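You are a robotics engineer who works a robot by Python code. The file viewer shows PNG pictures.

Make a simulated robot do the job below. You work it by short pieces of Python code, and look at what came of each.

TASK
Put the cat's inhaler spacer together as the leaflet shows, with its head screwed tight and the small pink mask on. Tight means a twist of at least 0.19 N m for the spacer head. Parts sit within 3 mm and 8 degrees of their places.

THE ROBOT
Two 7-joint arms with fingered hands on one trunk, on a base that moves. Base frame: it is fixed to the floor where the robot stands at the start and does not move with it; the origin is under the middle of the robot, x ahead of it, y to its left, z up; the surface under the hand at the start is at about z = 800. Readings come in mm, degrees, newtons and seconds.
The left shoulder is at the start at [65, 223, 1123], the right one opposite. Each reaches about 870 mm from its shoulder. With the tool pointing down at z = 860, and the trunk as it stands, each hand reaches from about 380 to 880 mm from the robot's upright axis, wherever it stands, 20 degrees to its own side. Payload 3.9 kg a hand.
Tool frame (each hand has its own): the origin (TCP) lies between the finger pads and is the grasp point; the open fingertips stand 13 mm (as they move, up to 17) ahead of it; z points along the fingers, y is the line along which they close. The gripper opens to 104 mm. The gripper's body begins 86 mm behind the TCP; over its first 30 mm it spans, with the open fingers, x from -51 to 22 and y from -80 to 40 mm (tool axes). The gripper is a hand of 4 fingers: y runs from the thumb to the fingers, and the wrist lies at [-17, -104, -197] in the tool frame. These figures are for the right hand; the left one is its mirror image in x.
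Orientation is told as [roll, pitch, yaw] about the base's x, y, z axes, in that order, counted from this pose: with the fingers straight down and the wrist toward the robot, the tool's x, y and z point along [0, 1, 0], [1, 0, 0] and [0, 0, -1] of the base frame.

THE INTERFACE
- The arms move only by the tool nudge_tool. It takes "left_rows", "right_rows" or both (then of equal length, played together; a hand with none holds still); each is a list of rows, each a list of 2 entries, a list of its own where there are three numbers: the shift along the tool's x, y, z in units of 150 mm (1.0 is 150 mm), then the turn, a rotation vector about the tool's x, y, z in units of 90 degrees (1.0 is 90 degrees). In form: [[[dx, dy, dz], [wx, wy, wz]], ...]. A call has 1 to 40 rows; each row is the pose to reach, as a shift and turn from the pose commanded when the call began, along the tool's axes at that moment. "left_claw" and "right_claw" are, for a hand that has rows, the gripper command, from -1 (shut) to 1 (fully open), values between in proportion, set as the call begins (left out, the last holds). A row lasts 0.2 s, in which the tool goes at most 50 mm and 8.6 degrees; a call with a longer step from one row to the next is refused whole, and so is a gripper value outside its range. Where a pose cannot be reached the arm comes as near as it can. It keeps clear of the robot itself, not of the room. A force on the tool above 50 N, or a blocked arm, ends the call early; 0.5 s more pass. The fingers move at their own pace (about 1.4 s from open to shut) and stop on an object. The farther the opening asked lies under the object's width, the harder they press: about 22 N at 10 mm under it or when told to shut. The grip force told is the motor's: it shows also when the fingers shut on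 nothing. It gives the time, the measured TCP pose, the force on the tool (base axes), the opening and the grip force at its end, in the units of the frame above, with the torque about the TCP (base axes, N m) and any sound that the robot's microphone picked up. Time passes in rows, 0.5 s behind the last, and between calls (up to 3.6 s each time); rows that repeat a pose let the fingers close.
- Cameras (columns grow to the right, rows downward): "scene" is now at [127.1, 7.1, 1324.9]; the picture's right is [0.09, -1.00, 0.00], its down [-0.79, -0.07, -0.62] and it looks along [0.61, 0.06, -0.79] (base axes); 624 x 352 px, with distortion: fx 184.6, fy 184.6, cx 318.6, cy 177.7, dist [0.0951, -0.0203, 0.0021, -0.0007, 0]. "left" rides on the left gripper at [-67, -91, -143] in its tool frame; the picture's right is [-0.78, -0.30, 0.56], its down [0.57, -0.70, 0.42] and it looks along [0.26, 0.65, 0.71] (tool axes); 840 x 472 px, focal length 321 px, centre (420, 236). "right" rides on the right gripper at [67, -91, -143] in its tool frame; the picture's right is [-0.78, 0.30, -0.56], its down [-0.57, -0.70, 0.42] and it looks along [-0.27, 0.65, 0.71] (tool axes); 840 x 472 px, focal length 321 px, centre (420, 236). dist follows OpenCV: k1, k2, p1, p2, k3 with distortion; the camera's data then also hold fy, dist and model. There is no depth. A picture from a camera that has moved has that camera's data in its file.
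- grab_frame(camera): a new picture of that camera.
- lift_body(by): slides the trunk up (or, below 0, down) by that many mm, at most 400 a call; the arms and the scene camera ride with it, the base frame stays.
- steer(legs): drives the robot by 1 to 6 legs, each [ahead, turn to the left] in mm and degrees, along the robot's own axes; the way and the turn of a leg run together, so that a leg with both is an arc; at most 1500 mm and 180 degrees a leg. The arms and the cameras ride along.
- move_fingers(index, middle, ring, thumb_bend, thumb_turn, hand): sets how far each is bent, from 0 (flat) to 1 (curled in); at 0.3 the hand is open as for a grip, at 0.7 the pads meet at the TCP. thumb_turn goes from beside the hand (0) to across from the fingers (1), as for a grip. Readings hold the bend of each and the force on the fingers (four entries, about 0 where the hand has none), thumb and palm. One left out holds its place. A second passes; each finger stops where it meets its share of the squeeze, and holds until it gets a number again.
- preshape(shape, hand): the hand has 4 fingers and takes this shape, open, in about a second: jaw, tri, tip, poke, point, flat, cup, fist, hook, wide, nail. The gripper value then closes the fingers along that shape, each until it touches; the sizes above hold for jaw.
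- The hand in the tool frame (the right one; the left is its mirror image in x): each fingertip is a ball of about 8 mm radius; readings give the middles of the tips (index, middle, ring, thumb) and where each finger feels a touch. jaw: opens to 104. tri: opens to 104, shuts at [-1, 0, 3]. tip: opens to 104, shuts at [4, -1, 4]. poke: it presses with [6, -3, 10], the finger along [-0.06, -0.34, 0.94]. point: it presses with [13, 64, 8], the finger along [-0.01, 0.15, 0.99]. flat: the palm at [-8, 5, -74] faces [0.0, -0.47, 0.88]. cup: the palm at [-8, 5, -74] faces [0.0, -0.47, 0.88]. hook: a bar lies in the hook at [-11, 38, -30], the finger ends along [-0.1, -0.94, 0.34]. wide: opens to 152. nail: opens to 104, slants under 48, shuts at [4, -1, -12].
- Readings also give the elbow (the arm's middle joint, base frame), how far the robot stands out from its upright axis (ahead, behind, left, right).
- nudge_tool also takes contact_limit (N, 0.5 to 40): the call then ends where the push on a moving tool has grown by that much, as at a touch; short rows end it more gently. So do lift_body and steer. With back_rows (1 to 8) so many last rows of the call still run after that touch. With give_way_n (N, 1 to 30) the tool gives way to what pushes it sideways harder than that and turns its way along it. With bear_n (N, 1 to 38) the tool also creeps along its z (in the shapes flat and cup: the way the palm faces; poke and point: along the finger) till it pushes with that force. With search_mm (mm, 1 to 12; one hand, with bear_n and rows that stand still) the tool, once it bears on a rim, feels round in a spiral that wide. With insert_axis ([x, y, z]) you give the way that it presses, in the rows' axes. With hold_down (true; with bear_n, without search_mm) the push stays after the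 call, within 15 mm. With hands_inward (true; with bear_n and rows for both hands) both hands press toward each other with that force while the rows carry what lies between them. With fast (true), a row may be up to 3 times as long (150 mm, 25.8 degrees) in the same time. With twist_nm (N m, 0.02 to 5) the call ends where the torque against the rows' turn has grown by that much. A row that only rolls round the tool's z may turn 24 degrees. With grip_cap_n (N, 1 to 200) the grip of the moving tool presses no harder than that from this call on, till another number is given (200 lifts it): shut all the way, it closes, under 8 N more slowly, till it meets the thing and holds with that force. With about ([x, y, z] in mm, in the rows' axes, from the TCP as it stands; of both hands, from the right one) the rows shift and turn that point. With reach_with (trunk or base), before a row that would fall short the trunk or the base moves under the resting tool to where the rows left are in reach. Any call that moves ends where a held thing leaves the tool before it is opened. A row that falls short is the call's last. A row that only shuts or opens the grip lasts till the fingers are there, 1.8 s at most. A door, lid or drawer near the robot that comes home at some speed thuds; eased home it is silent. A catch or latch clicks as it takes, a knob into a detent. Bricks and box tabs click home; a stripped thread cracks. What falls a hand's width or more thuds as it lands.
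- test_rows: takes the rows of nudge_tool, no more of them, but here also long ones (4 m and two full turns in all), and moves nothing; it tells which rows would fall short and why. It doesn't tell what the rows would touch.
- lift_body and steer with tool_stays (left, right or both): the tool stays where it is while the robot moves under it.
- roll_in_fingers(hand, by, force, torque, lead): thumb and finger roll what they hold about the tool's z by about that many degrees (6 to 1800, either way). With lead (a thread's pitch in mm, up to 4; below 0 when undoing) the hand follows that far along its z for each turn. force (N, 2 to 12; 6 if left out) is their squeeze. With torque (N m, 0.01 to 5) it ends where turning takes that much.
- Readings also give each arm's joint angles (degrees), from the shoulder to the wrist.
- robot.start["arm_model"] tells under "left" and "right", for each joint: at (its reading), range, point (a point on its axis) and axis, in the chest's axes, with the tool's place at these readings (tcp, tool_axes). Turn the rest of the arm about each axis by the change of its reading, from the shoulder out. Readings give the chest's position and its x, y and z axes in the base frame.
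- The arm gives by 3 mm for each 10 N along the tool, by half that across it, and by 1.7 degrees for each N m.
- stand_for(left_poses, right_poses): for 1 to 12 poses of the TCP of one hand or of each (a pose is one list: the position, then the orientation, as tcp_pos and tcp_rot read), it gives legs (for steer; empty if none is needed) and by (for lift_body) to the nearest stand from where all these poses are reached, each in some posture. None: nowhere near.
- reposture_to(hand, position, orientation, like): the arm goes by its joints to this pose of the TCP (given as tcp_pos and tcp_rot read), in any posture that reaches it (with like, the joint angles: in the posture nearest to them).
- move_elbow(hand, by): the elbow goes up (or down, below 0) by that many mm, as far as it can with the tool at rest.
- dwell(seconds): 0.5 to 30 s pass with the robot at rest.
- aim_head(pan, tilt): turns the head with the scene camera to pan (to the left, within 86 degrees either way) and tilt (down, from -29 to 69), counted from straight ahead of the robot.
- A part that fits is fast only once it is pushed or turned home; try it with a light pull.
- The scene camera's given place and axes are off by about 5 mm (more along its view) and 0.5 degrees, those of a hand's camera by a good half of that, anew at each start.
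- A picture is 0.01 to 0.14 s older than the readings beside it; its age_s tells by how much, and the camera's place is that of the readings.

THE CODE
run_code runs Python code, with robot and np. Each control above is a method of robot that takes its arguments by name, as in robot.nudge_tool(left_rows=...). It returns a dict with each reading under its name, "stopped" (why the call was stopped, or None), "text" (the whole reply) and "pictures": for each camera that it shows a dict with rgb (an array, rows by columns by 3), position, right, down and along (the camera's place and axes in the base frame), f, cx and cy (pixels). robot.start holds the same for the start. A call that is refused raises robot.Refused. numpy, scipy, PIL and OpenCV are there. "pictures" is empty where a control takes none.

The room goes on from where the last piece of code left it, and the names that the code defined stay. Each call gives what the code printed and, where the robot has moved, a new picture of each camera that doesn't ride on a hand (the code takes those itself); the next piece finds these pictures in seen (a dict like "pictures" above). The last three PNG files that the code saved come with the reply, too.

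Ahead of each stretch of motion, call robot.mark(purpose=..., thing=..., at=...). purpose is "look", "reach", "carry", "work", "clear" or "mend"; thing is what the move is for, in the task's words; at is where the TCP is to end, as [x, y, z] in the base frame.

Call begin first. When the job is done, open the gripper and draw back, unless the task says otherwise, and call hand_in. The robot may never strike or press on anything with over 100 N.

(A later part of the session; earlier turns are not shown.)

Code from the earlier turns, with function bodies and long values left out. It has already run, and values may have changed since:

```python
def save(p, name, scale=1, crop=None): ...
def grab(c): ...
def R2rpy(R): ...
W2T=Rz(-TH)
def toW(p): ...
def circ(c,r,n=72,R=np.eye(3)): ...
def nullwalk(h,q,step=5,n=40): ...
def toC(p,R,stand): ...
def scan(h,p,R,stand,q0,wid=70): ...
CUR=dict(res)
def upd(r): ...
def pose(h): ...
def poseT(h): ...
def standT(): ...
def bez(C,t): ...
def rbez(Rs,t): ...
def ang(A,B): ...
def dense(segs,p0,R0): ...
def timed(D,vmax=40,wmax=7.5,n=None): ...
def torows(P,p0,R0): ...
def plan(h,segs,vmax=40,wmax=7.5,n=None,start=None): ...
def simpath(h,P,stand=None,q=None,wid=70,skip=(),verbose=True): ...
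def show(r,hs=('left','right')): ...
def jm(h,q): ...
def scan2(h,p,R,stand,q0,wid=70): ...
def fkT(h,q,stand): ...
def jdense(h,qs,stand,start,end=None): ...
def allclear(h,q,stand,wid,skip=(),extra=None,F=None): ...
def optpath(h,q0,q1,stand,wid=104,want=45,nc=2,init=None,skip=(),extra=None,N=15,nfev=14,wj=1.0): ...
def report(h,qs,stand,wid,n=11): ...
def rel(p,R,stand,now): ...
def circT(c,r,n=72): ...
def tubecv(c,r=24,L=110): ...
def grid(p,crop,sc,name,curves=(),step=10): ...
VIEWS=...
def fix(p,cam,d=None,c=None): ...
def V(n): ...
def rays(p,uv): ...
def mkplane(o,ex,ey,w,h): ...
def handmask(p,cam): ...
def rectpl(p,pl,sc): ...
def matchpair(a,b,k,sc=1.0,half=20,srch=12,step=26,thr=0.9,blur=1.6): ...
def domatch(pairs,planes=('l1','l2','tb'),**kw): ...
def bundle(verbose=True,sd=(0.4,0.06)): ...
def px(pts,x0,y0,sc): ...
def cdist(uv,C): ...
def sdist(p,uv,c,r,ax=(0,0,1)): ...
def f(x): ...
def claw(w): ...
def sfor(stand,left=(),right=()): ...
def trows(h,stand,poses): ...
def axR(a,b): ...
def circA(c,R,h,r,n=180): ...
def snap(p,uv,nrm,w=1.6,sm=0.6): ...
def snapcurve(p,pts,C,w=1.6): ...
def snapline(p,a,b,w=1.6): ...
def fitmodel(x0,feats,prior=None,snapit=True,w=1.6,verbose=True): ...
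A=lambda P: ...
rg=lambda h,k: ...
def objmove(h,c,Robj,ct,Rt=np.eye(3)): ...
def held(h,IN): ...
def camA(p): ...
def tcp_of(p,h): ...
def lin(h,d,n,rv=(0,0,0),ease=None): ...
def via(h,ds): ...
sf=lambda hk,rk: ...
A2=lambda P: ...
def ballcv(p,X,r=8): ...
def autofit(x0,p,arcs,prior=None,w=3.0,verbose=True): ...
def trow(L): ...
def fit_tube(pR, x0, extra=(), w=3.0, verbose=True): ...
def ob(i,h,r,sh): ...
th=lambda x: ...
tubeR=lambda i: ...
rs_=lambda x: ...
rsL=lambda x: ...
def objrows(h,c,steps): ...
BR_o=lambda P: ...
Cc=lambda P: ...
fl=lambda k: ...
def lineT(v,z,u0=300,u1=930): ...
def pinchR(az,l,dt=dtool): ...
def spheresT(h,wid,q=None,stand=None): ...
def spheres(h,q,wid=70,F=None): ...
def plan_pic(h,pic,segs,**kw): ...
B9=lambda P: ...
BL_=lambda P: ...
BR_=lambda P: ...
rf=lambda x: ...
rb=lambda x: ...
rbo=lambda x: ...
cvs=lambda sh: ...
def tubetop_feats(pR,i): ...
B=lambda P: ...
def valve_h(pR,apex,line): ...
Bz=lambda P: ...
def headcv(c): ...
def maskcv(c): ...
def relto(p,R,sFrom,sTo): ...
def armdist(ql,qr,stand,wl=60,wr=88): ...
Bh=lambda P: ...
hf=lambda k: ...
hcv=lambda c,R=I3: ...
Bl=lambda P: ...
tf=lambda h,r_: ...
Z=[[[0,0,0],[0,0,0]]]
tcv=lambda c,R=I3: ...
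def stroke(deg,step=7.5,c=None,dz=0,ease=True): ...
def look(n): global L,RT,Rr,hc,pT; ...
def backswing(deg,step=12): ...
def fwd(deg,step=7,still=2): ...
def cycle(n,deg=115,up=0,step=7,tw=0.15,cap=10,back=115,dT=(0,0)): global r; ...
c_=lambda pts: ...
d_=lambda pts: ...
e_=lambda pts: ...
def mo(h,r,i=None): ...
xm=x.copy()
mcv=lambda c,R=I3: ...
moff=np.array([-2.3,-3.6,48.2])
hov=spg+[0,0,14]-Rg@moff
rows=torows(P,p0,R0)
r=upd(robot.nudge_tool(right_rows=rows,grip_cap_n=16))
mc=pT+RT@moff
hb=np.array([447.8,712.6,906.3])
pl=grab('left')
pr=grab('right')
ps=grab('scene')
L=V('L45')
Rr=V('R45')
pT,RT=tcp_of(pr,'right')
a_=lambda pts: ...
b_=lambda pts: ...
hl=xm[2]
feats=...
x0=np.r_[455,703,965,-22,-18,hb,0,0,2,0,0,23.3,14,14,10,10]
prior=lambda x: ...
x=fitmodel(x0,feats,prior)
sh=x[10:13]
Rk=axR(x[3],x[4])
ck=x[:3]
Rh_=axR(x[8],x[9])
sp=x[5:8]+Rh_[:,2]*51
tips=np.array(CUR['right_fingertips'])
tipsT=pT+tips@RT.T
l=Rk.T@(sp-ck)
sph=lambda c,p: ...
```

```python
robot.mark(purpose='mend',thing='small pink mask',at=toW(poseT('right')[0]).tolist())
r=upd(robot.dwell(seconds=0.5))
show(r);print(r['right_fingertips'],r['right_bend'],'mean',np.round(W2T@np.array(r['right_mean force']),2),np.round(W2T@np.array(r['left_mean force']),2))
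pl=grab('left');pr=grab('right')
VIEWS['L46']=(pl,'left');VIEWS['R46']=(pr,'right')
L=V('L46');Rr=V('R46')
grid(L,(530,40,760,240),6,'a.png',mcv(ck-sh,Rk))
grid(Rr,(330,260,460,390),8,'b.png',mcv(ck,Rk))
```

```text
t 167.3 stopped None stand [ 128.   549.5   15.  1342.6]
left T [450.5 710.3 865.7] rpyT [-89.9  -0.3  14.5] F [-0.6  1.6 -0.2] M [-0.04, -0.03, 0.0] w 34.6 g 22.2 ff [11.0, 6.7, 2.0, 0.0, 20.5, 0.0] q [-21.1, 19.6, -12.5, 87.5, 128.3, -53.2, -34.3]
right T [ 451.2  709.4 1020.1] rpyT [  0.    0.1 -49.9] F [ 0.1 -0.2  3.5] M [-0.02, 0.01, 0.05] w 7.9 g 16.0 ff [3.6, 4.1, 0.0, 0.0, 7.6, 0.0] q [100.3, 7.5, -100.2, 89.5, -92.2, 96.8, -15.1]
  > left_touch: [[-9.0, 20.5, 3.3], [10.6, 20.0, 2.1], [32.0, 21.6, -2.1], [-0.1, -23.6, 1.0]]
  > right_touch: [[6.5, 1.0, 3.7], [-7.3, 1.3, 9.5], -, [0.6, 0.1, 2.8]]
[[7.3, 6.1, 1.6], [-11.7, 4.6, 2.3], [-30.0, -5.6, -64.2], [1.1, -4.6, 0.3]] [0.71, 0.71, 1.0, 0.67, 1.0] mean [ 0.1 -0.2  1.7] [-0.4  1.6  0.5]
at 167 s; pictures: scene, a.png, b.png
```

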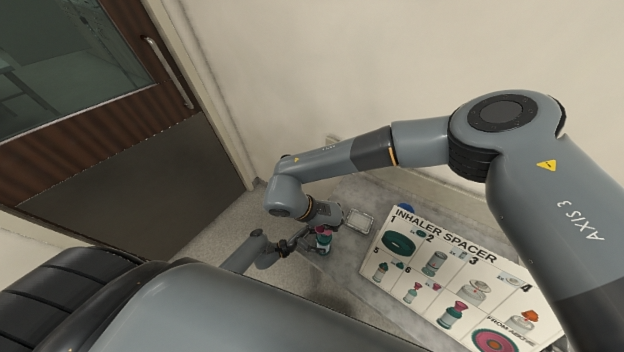

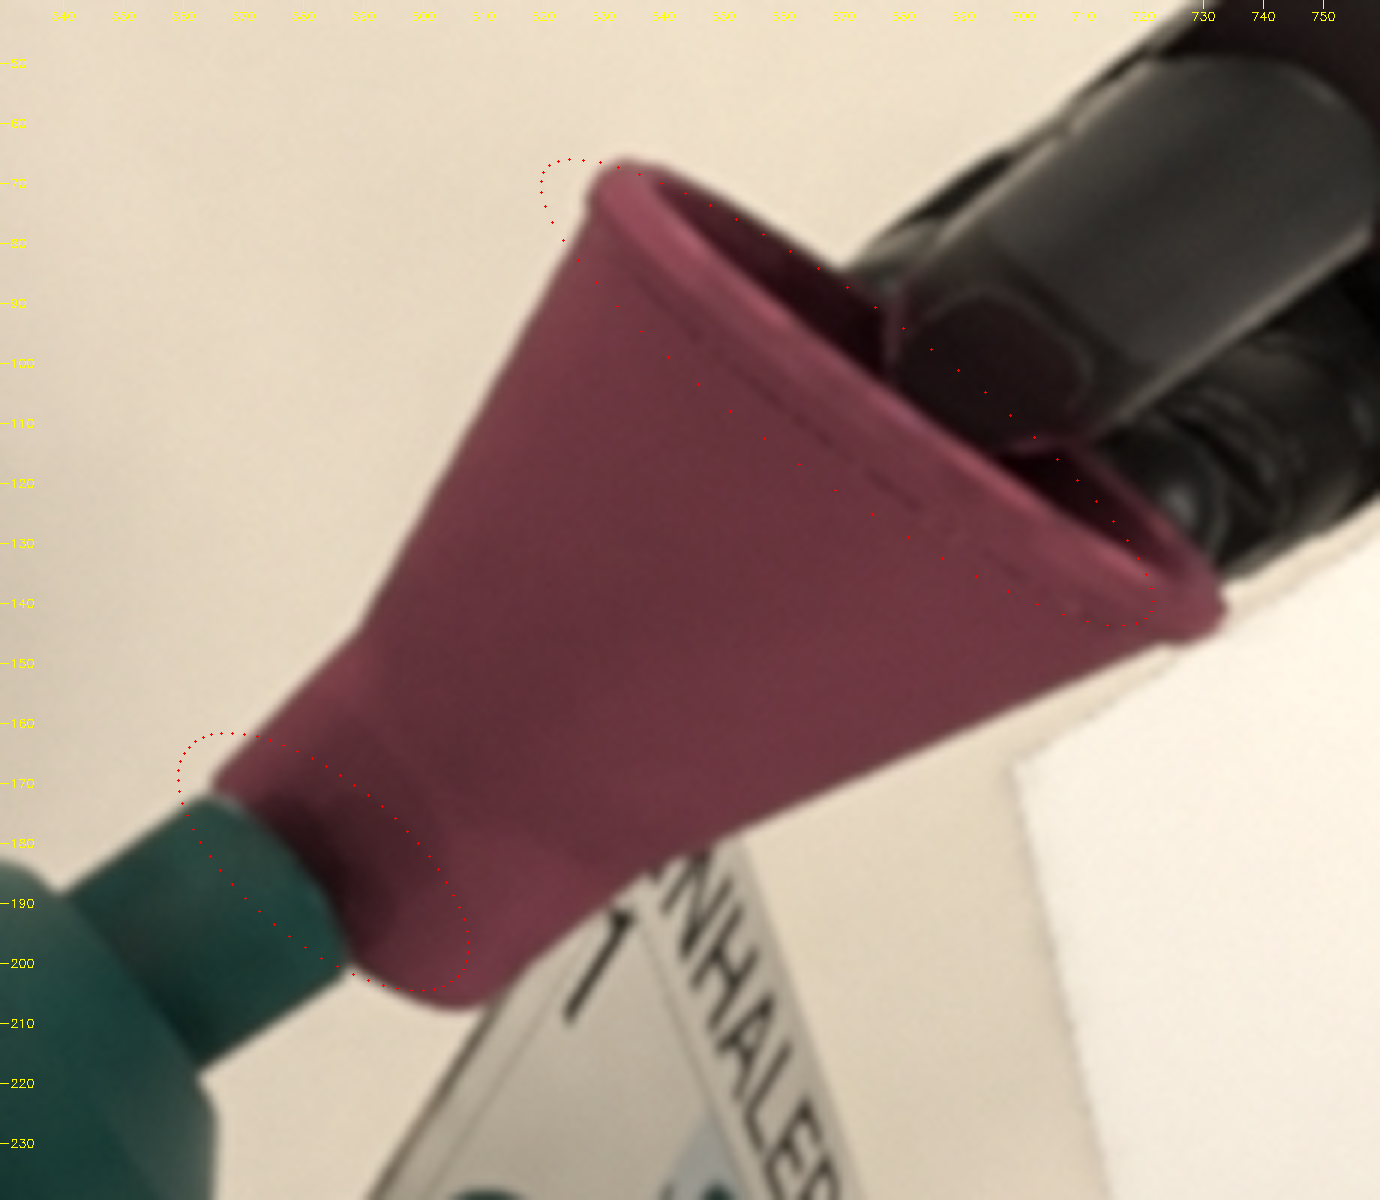

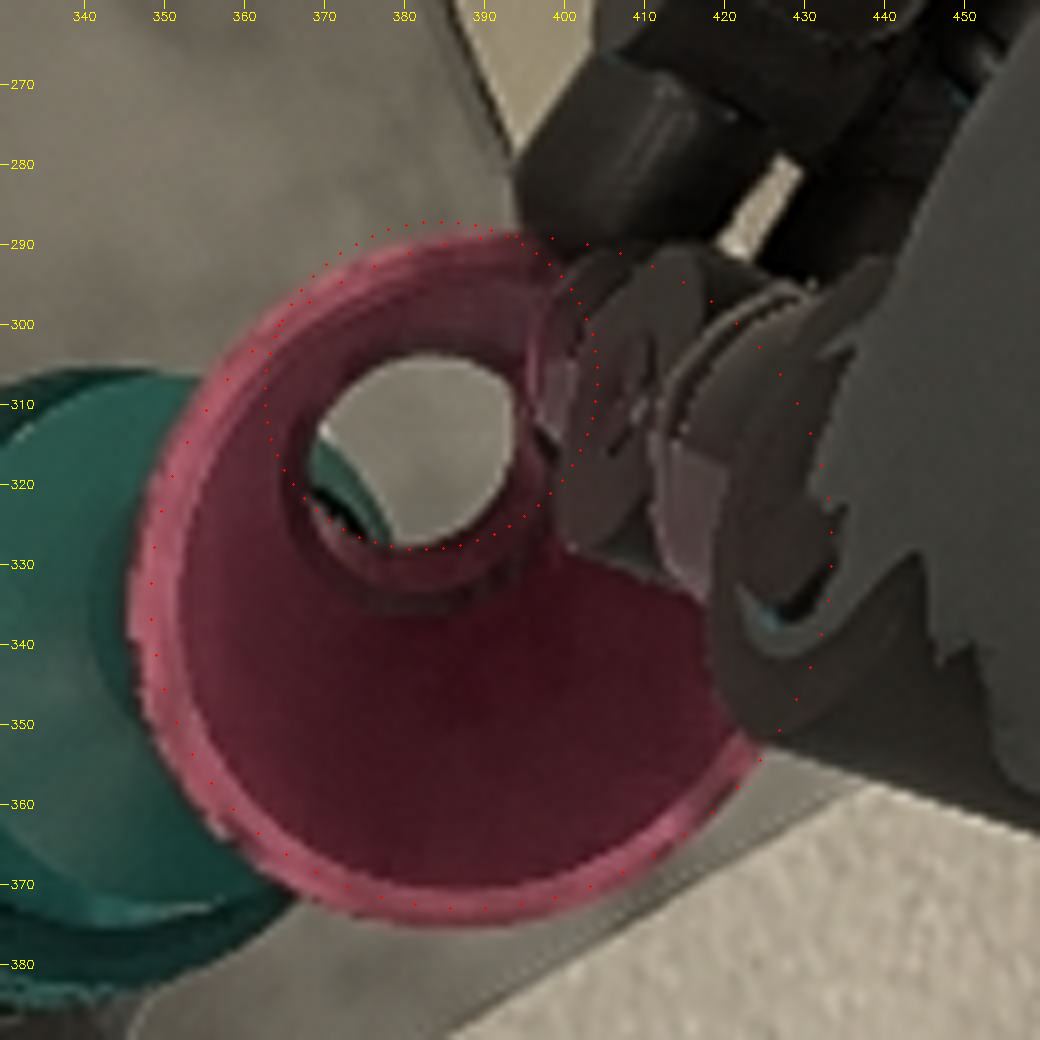

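```python
robot.mark(purpose='mend',thing='small pink mask',at=toW(poseT('right')[0]+[0,0,-2]).tolist())
r=upd(robot.nudge_tool(right_rows=trow([(0,0.6,1.2),(0,1.2,2.2)]),right_claw=claw(4),grip_cap_n=5))
def look2(n):
    global L,Rr,pT,RT
    show(r,('right',));print('tips',r['right_fingertips'],r['right_bend'])
    pl=grab('left');pr=grab('right')
    VIEWS['L%d'%n]=(pl,'left');VIEWS['R%d'%n]=(pr,'right')
    L=V('L%d'%n);Rr=V('R%d'%n);pT,RT=tcp_of(pr,'right');print('pic tcp',pT,R2rpy(RT))
    grid(L,(480,40,760,290),5,'a.png')
    grid(Rr,(290,250,470,400),7,'b.png')
look2(47)
```

```text
t 168.2 stopped None stand [ 128.3  549.5   15.  1342.4]
right T [ 453.7  708.9 1017.2] rpyT [  0.    0.1 -49.9] F [ 1.3 -0.   0.6] M [0.0, 0.01, 0.02] w 3.4 g 2.7 ff [0.5, 0.5, 0.0, 0.0, 0.6, 0.0] q [100.1, 7.6, -100.5, 89.5, -92.4, 96.5, -15.1]
  > left_touch: [[-8.7, 19.8, 3.1], [11.0, 19.8, 2.4], [32.6, 21.0, -1.5], [0.4, -23.6, 2.0]]
  > right_touch: [[5.7, -0.5, 6.2], [-9.6, -0.1, 5.5], -, [-0.8, -3.0, 0.2]]
  > right joints allow a turn about the tool's z of: [210.0, -210.0]
tips [[7.2, 5.3, 3.7], [-11.1, 5.1, 2.7], [-29.8, -4.4, -63.0], [0.6, -9.5, 3.2]] [0.7, 0.71, 1.0, 0.67, 1.0]
pic tcp [ 453.6  708.3 1017.3] [ -0.1   0.  -49.9]
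at 168 s; pictures: scene, a.png, b.png
```

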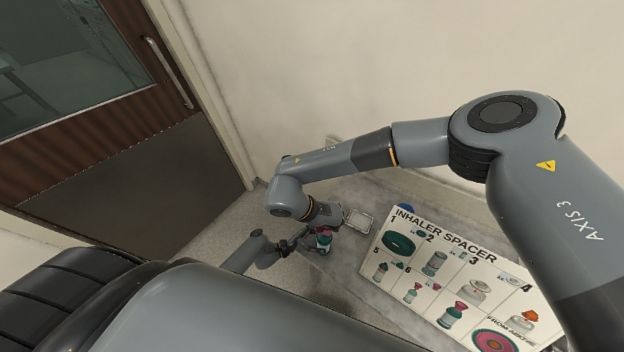

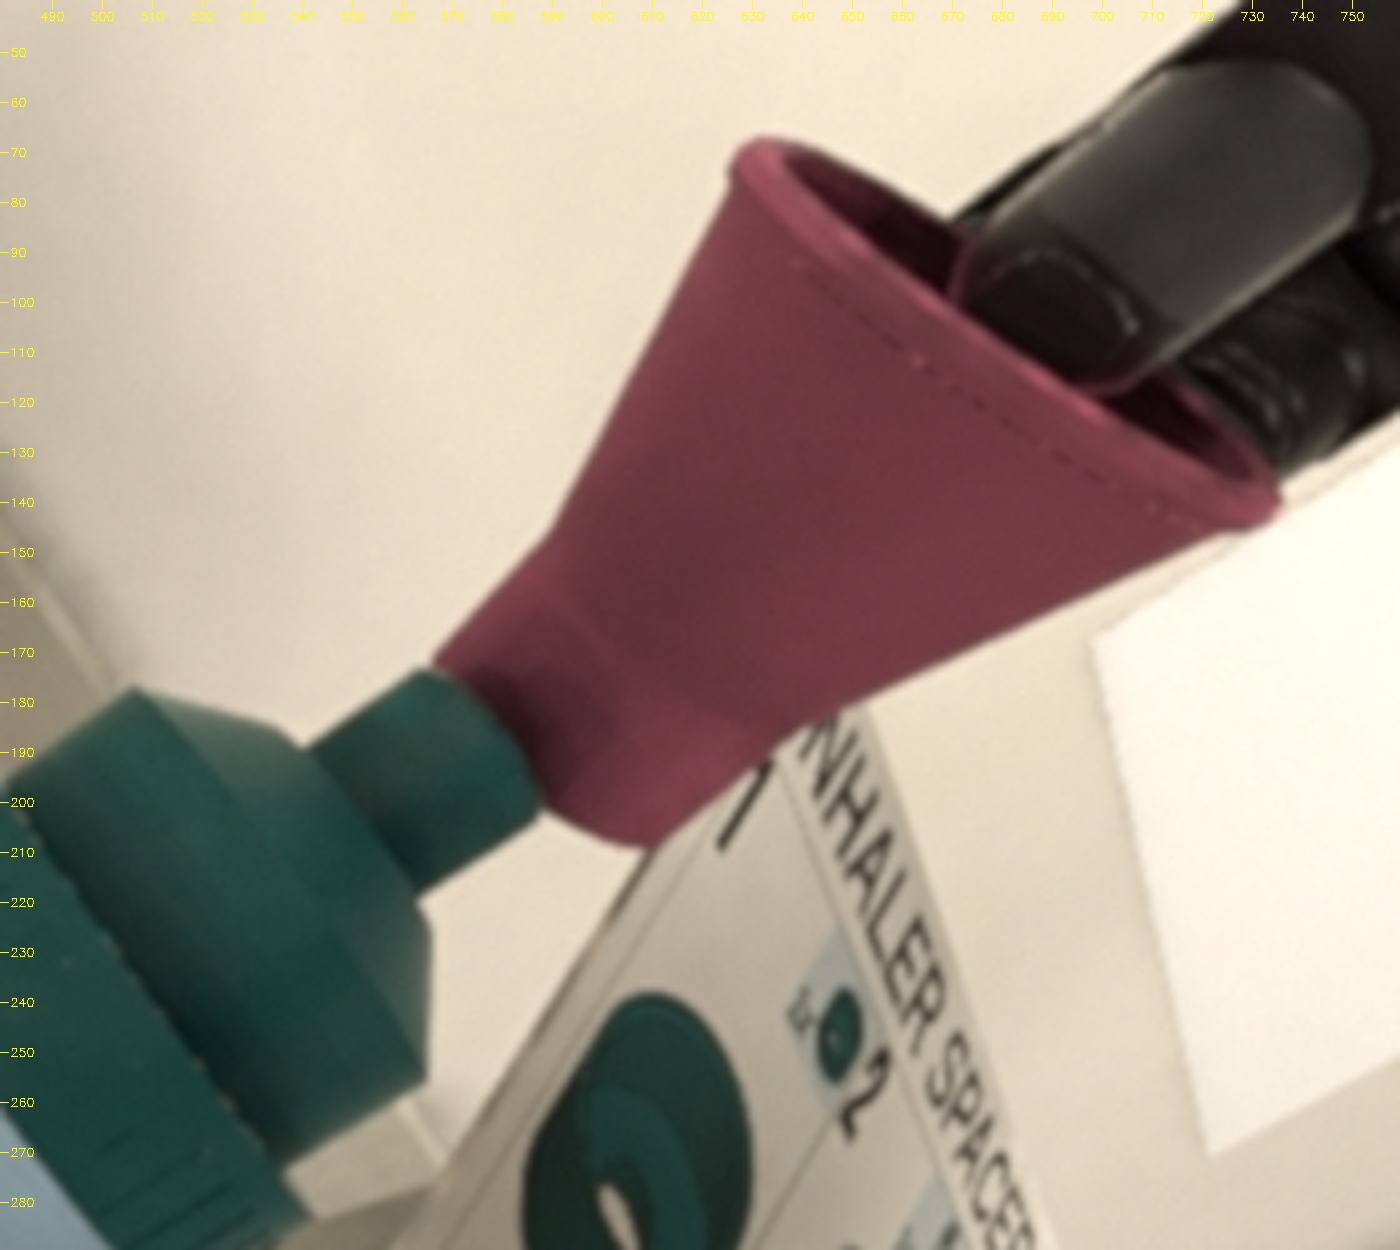

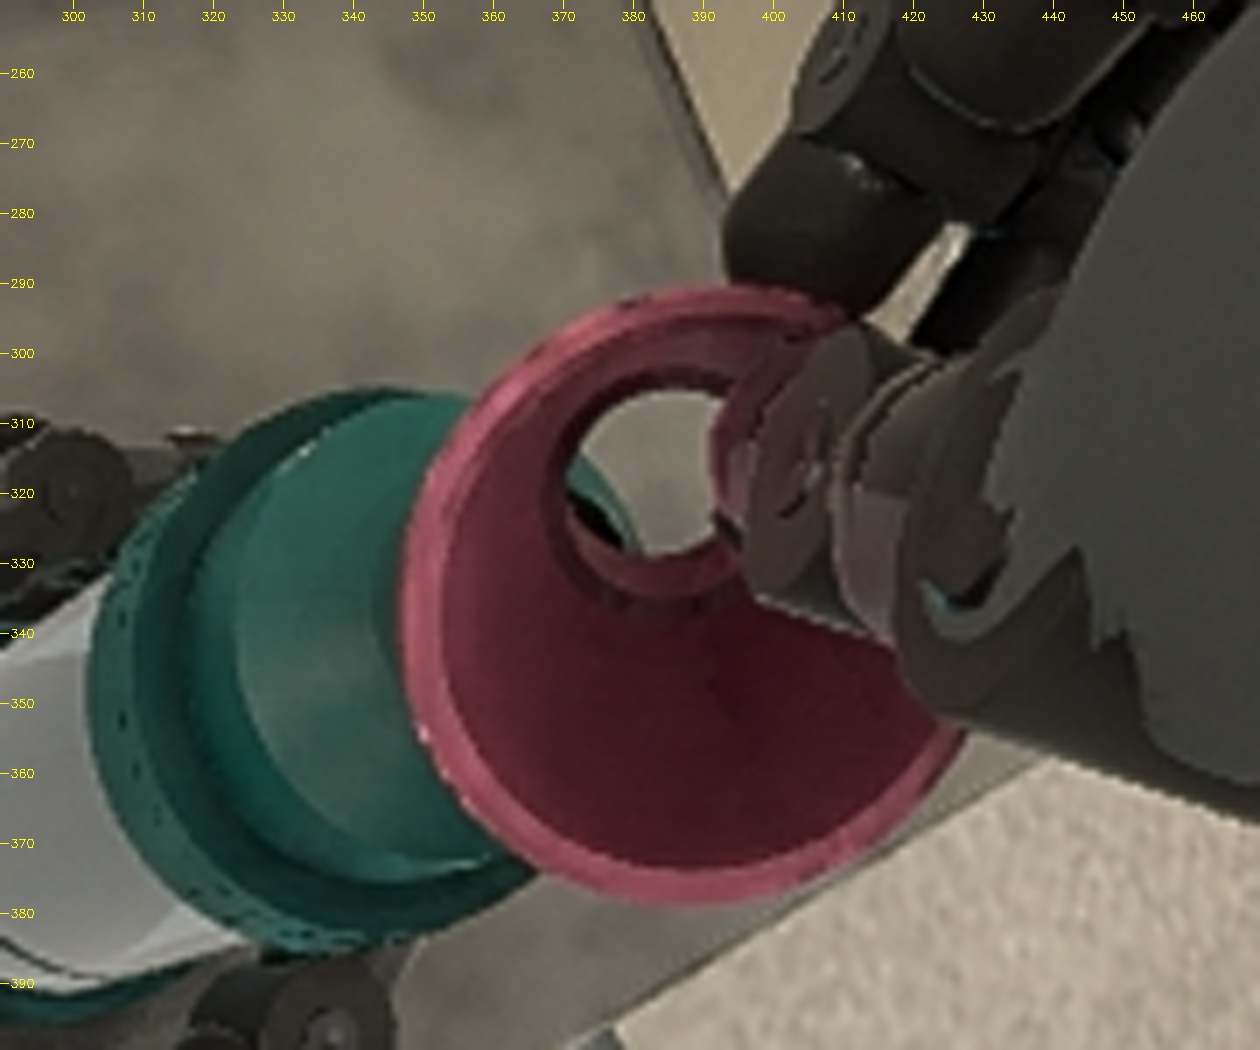

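```python
steps=[(0,1.4,1.5),(0,2.7,2.9),(0,4.0,3.9),(0,6.3,4.2),(0,8.8,4.6),(0,11.2,5.1),(0,13.4,5.7),(0,14.8,6.1)]
robot.mark(purpose='mend',thing='small pink mask',at=toW(pT+RT@np.array(steps[-1])).tolist())
r=upd(robot.nudge_tool(right_rows=trow(steps),contact_limit=3))
look2(48)
```

```text
t 169.6 stopped stopped in row 5 (right hand): the held thing left the tool; the commanded pose is now the measured one stand [ 128.2  549.7   15.  1342.6]
right T [ 456.3  705.2 1013.7] rpyT [  0.    0.1 -49.9] F [0.1 0.7 0.3] M [-0.02, -0.01, 0.0] w 5.5 g 0.0 ff [0.0, 0.1, 0.0, 0.0, 0.0, 0.0] q [99.8, 8.1, -101.1, 89.8, -92.8, 96.0, -15.2]
  > left_touch: [[-9.5, 20.5, 2.2], [11.5, 19.9, 1.5], [31.6, 21.0, -1.2], [0.9, -24.4, 0.9]]
  > right joints allow a turn about the tool's z of: [200.0, -220.0]
  > stopped in row 5 (right hand): the held thing left the tool; the commanded pose is now the measured one
tips [[7.2, 10.4, 4.7], [-11.0, 8.4, 3.0], [-29.7, -7.3, -54.1], [1.0, -9.9, 3.0]] [0.69, 0.69, 0.95, 0.68, 1.0]
pic tcp [ 456.1  706.4 1011.7] [  0.1   0.1 -50.1]
at 170 s; pictures: scene, a.png, b.png
```

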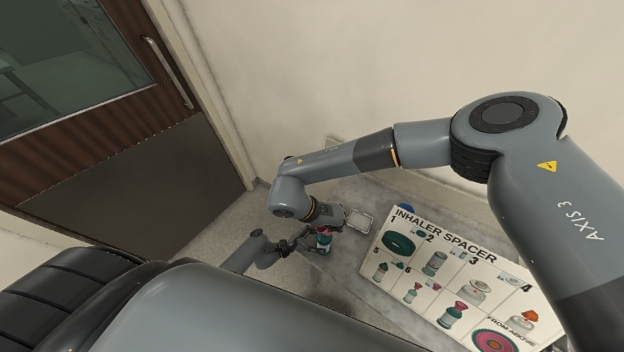

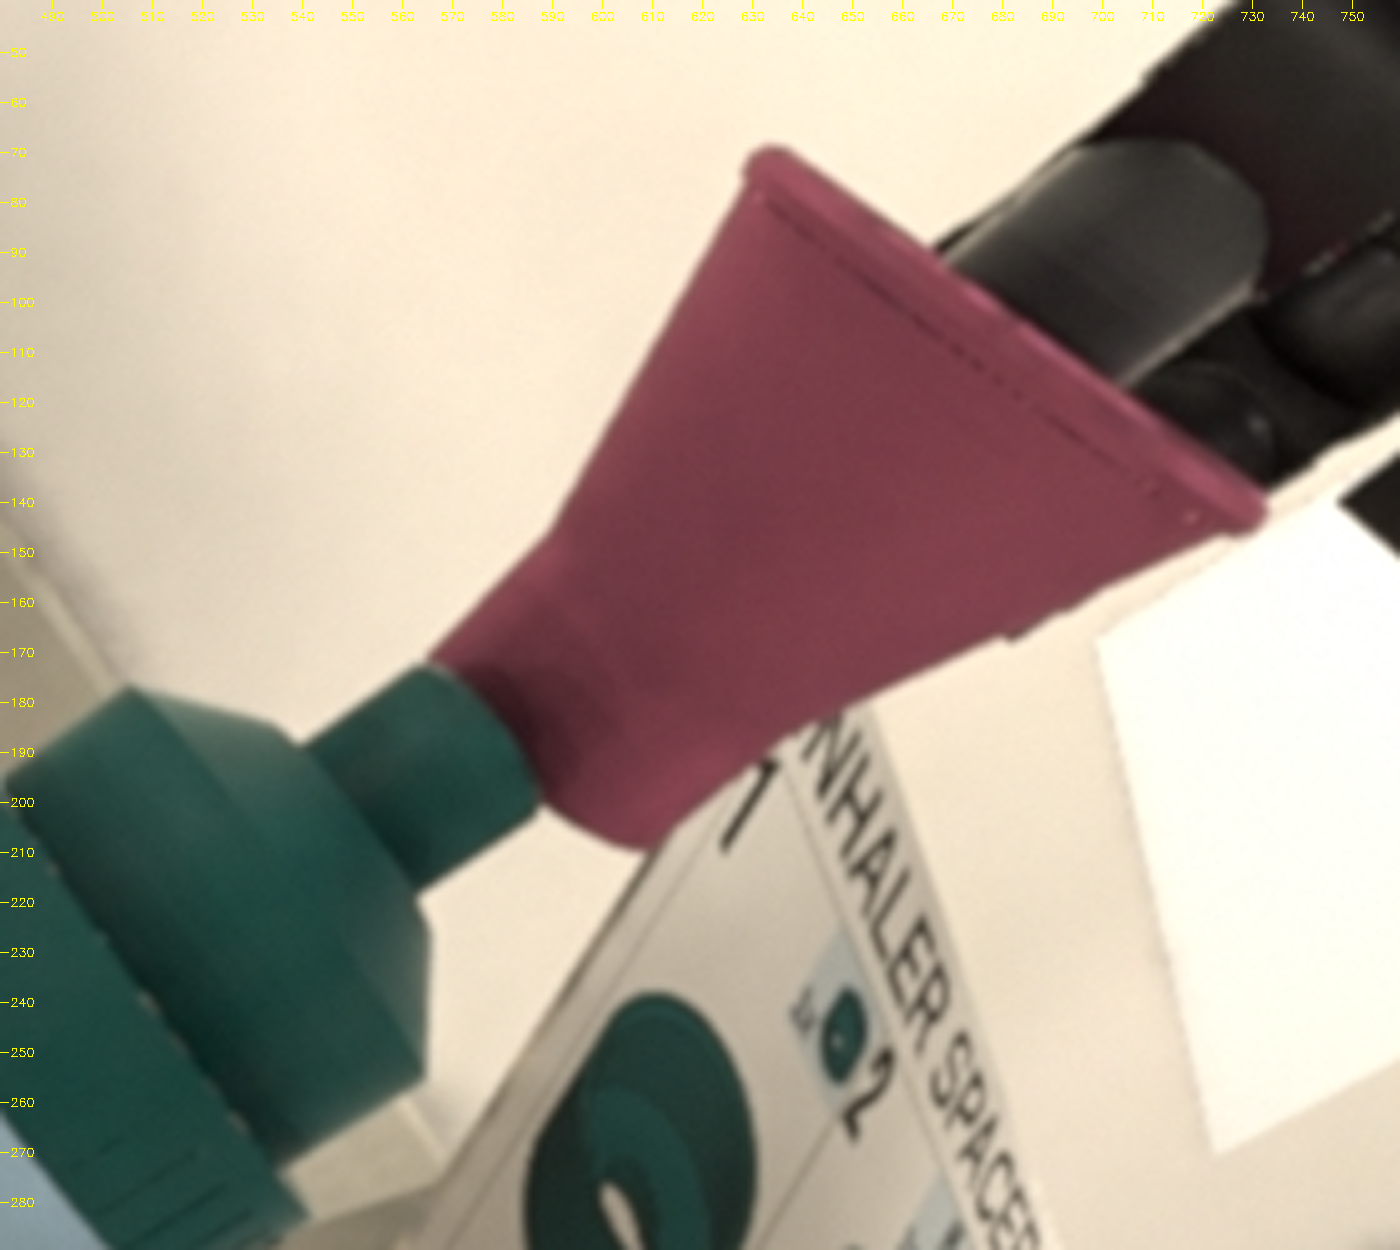

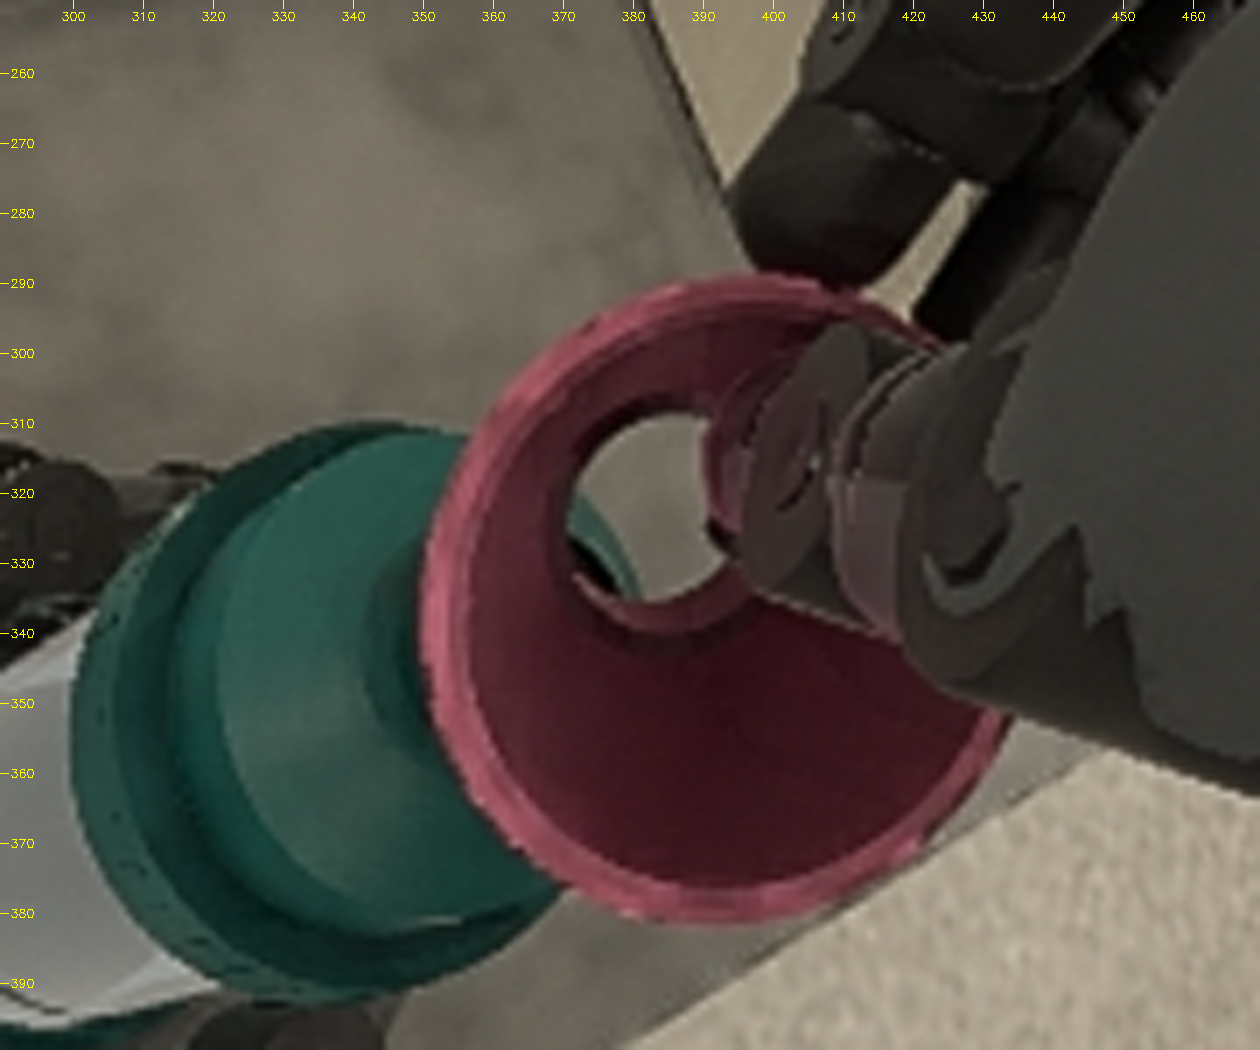

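```python
a_=lambda pts:px(pts,480,40,5);b_=lambda pts:px(pts,290,250,7)
def maskfeats(lip_l,bot_l,sil_l,cone_l,lip_r,head_r):
    F=[(L,'c',a_(q),ob(0,hl,23.4,1),1) for q in lip_l]+[(L,'c',a_(q),ob(0,0,14.05,1),1) for q in bot_l]+[(L,'s',a_(q),ob(0,7,14.05,1),1) for q in sil_l]
    F+=[(Rr,'c',b_(q),ob(0,hl,23.4,0),1) for q in lip_r]
    F+=[(L,'s',a_([(312,742),(410,672)]),ob(5,45,8.7,1),1),(L,'s',a_([(422,888),(530,822)]),ob(5,45,8.7,1),1),
        (L,'s',a_([(15,772),(120,694)]),ob(5,22,23.0,1),1),(L,'s',a_([(290,1163),(415,1088)]),ob(5,22,23.0,1),1),
        (L,'c',a_([(445,668),(475,697),(510,742),(535,780)]),ob(5,lambda x:x[13],8.7,1),0.7)]
    F+=[(Rr,'c',b_(q),ob(5,h,r_,0),1) for q,h,r_ in head_r]
    return F
feats=maskfeats([[(742,175),(750,155),(772,144),(795,150)],[(1245,480),(1268,510),(1260,530),(1240,537)]],[[(548,807),(590,832),(630,849),(655,849)]],[[(435,652),(545,543)],[(668,830),(760,757)]],None,
 [[(900,310),(830,281),(750,272),(660,288),(570,338),(490,420),(435,530),(419,630),(435,740),(490,835),(590,905),(710,927),(830,900),(930,830),(1005,730)]],
 [([(130,545),(90,610),(70,700),(78,810),(120,900),(200,970),(290,1002),(370,1000)],0,28.05),([(430,428),(370,421),(290,438),(200,490),(140,570),(112,680),(125,800),(180,905),(270,972),(380,987),(480,950)],15.3,28.05)])
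x0=np.r_[457,700,967,-27,-18,hb,0,0,0,0,0,51]
prior=lambda x:np.r_[(x[7]-906.3)/1.0,x[8:10]/0.7,x[10:13]/2.5,(x[13]-51)/0.7]
def rep(x):
    global ck,Rk,sp,sh
    sh=x[10:13].copy();Rk=axR(x[3],x[4]);ck=x[:3].copy();Rh_=axR(x[8],x[9]);sp=x[5:8]+Rh_[:,2]*x[13]
    print('mask bottom',ck,'axis %.3f %.3f %.3f'%tuple(Rk[:,2]),'tilt %.1f'%np.degrees(np.arccos(Rk[2,2])),'spigot top',sp,'diff',sp-ck)
    at=RT.T@Rk[:,2];print('in tool: bottom',RT.T@(ck-pT),'lip',RT.T@(ck+Rk[:,2]*hl-pT),'axis %.3f %.3f %.3f'%tuple(at),'spigot',RT.T@(sp-pT))
    C=ck+14.05*(np.cos(np.linspace(0,6.283,73))[:,None]*Rk[:,0]+np.sin(np.linspace(0,6.283,73))[:,None]*Rk[:,1]);lo=C[C[:,2].argmin()];print('low edge',lo,'in tool',RT.T@(lo-pT))
    tipsT=pT+np.array(CUR['right_fingertips'])@RT.T
    for n,t in zip(('index','middle','ring','thumb'),tipsT):
        l=Rk.T@(t-ck)
        if n!='ring': print(n,'mask frame r,h',np.hypot(*l[:2]).round(1),l[2].round(1))
    grid(L,(480,40,760,290),5,'a.png',mcv(ck-sh,Rk)+hcv(x[5:8]-sh,Rh_)[:4]+[circA(x[5:8]-sh,Rh_,x[13],8.7,40)])
    grid(Rr,(290,250,470,400),7,'b.png',mcv(ck,Rk)+hcv(x[5:8],Rh_)[:4]+[circA(x[5:8],Rh_,x[13],8.7,40)])
x=fitmodel(x0,feats,prior);x48=x.copy();rep(x)
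```

```text
x [455.43, 702.84, 969.26, -29.32, -17.82, 446.53, 715.89, 908.07, 0.47, 0.84, -0.69, 4.08, 1.34, 53.69] +- [0.26, 0.23, 0.55, 0.34, 0.41, 0.11, 0.22, 0.71, 0.3, 0.34, 0.18, 0.23, 0.47, 0.59]
  res [(12, 0.34, 0.72), (11, 0.53, 0.59), (15, 0.46, 0.4), (13, 0.06, 0.08), (9, -0.12, 0.15), (67, 0.22, 0.59), (10, 0.06, 0.05), (11, 0.07, 0.03), (11, -0.31, 0.06), (12, -0.71, 0.07), (22, 0.02, 0.31), (36, 0.01, 0.34), (55, -0.09, 0.33)]
mask bottom [455.4 702.8 969.3] axis -0.293 0.482 0.826 tilt 34.3 spigot top [447.3 715.5 961.7] diff [-8.1 12.6 -7.5]
in tool: bottom [-2.8  2.3 42.4] lip [  1.1 -23.3   4.6] axis 0.086 -0.558 -0.825 spigot [ -0.9 -12.5  50. ]
low edge [449.7 712.9 961.3] in tool [-0.7 -9.1 50.4]
index mask frame r,h 28.9 27.5
middle mask frame r,h 29.2 28.5
thumb mask frame r,h 12.0 39.7
at 170 s; pictures: a.png, b.png
```

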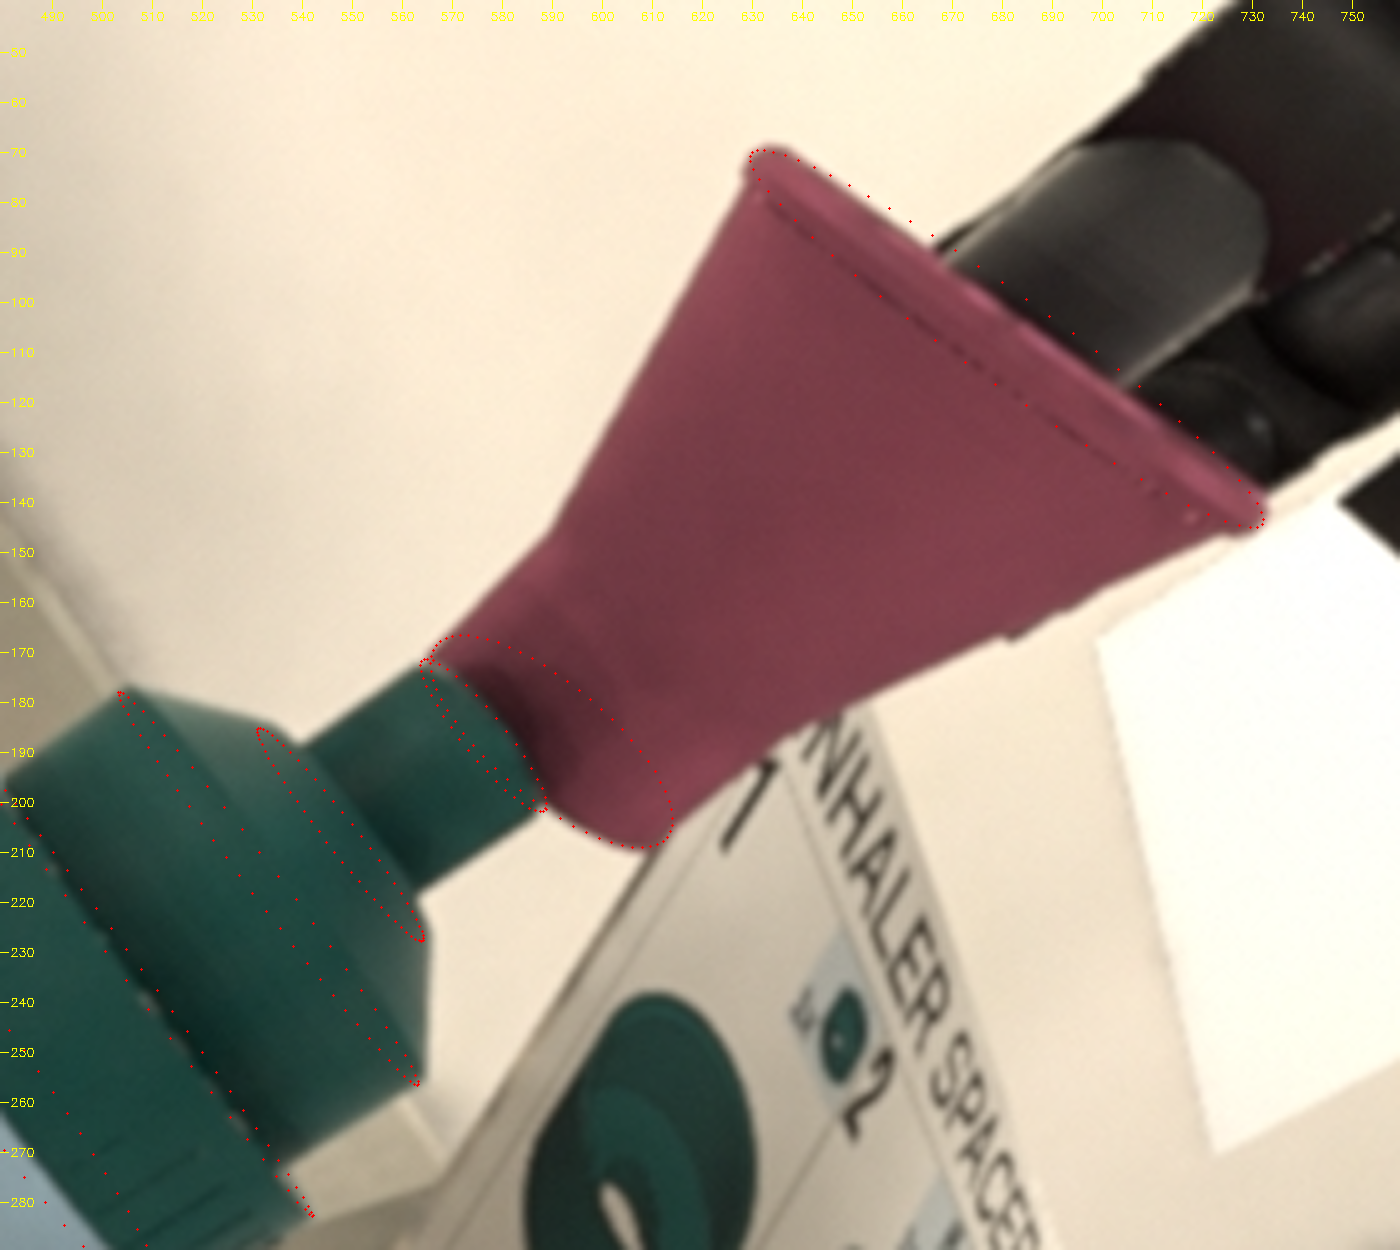

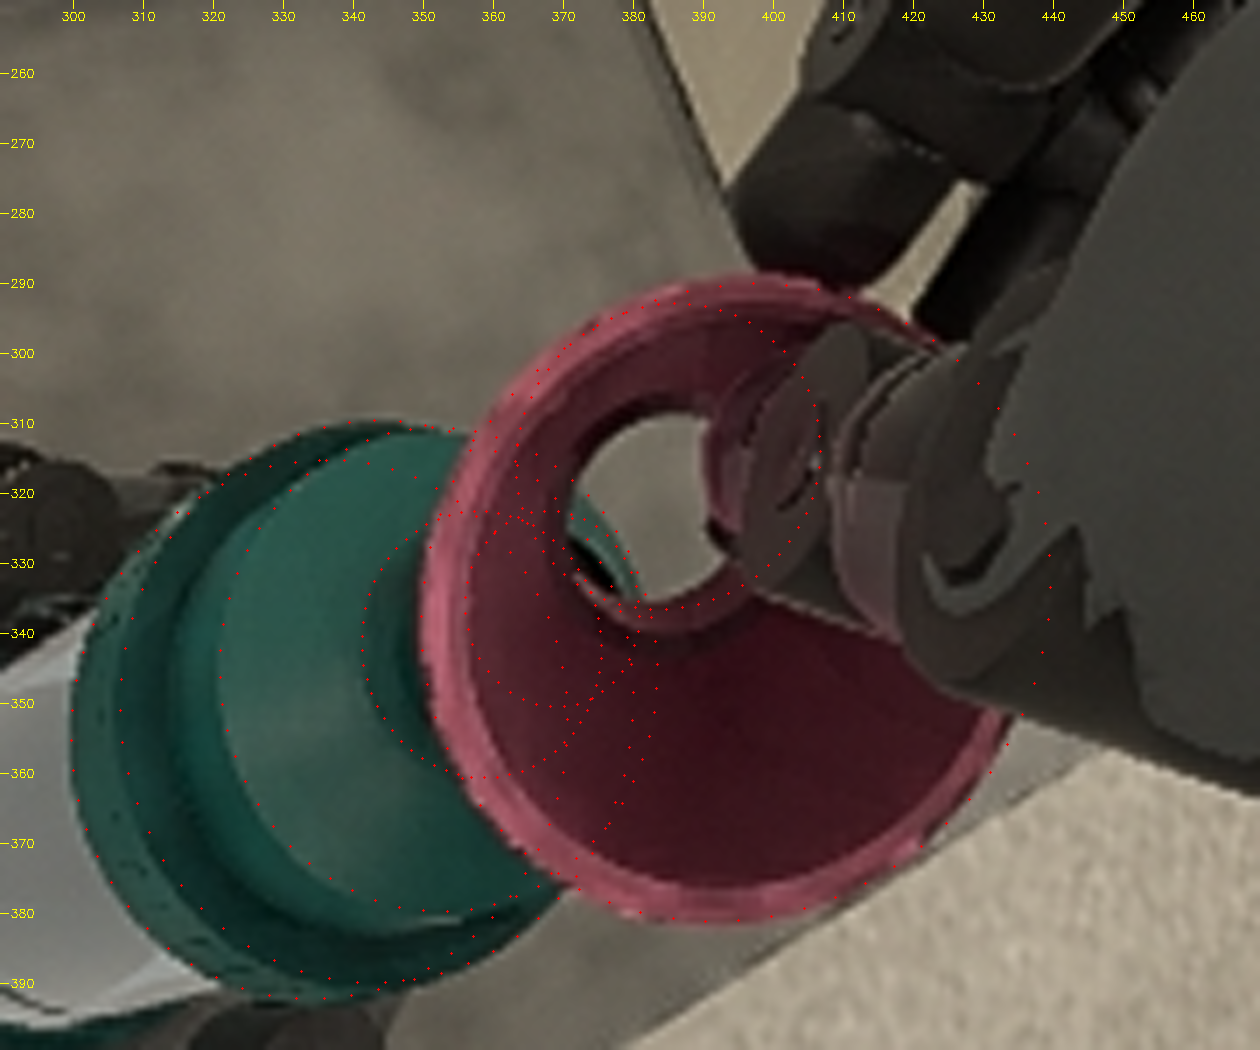

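```python
robot.mark(purpose='mend',thing='small pink mask',at=toW(poseT('right')[0]).tolist())
r=upd(robot.nudge_tool(right_rows=Z*3,right_claw=-1,grip_cap_n=5))
look2(49)
```

```text
t 171.1 stopped None stand [ 128.4  549.4   15.  1342.6]
right T [ 456.4  705.1 1012.6] rpyT [  0.    0.1 -49.9] F [-0.3  0.2 -0.4] M [0.0, 0.0, 0.02] w 0.3 g 4.6 ff [2.3, 1.1, 0.0, 0.1, 3.4, 0.0] q [99.8, 8.1, -101.1, 89.9, -92.8, 96.0, -15.1]
  > left_touch: [[-9.0, 19.5, 3.5], [11.0, 20.2, 1.5], [31.8, 21.2, -2.6], [0.4, -23.7, 0.0]]
  > right_touch: [[5.8, -0.2, 4.0], [-9.2, -1.5, 3.0], -, [0.8, -0.6, 1.7]]
  > right joints allow a turn about the tool's z of: [200.0, -220.0]
tips [[7.3, 6.2, 3.5], [-10.6, 6.0, 2.6], [-30.2, -6.1, -60.8], [-0.1, -6.4, 2.6]] [0.7, 0.71, 1.0, 0.71, 1.0]
pic tcp [ 454.7  705.9 1012.9] [  0.    0.1 -50.1]
at 171 s; pictures: scene, a.png, b.png
```

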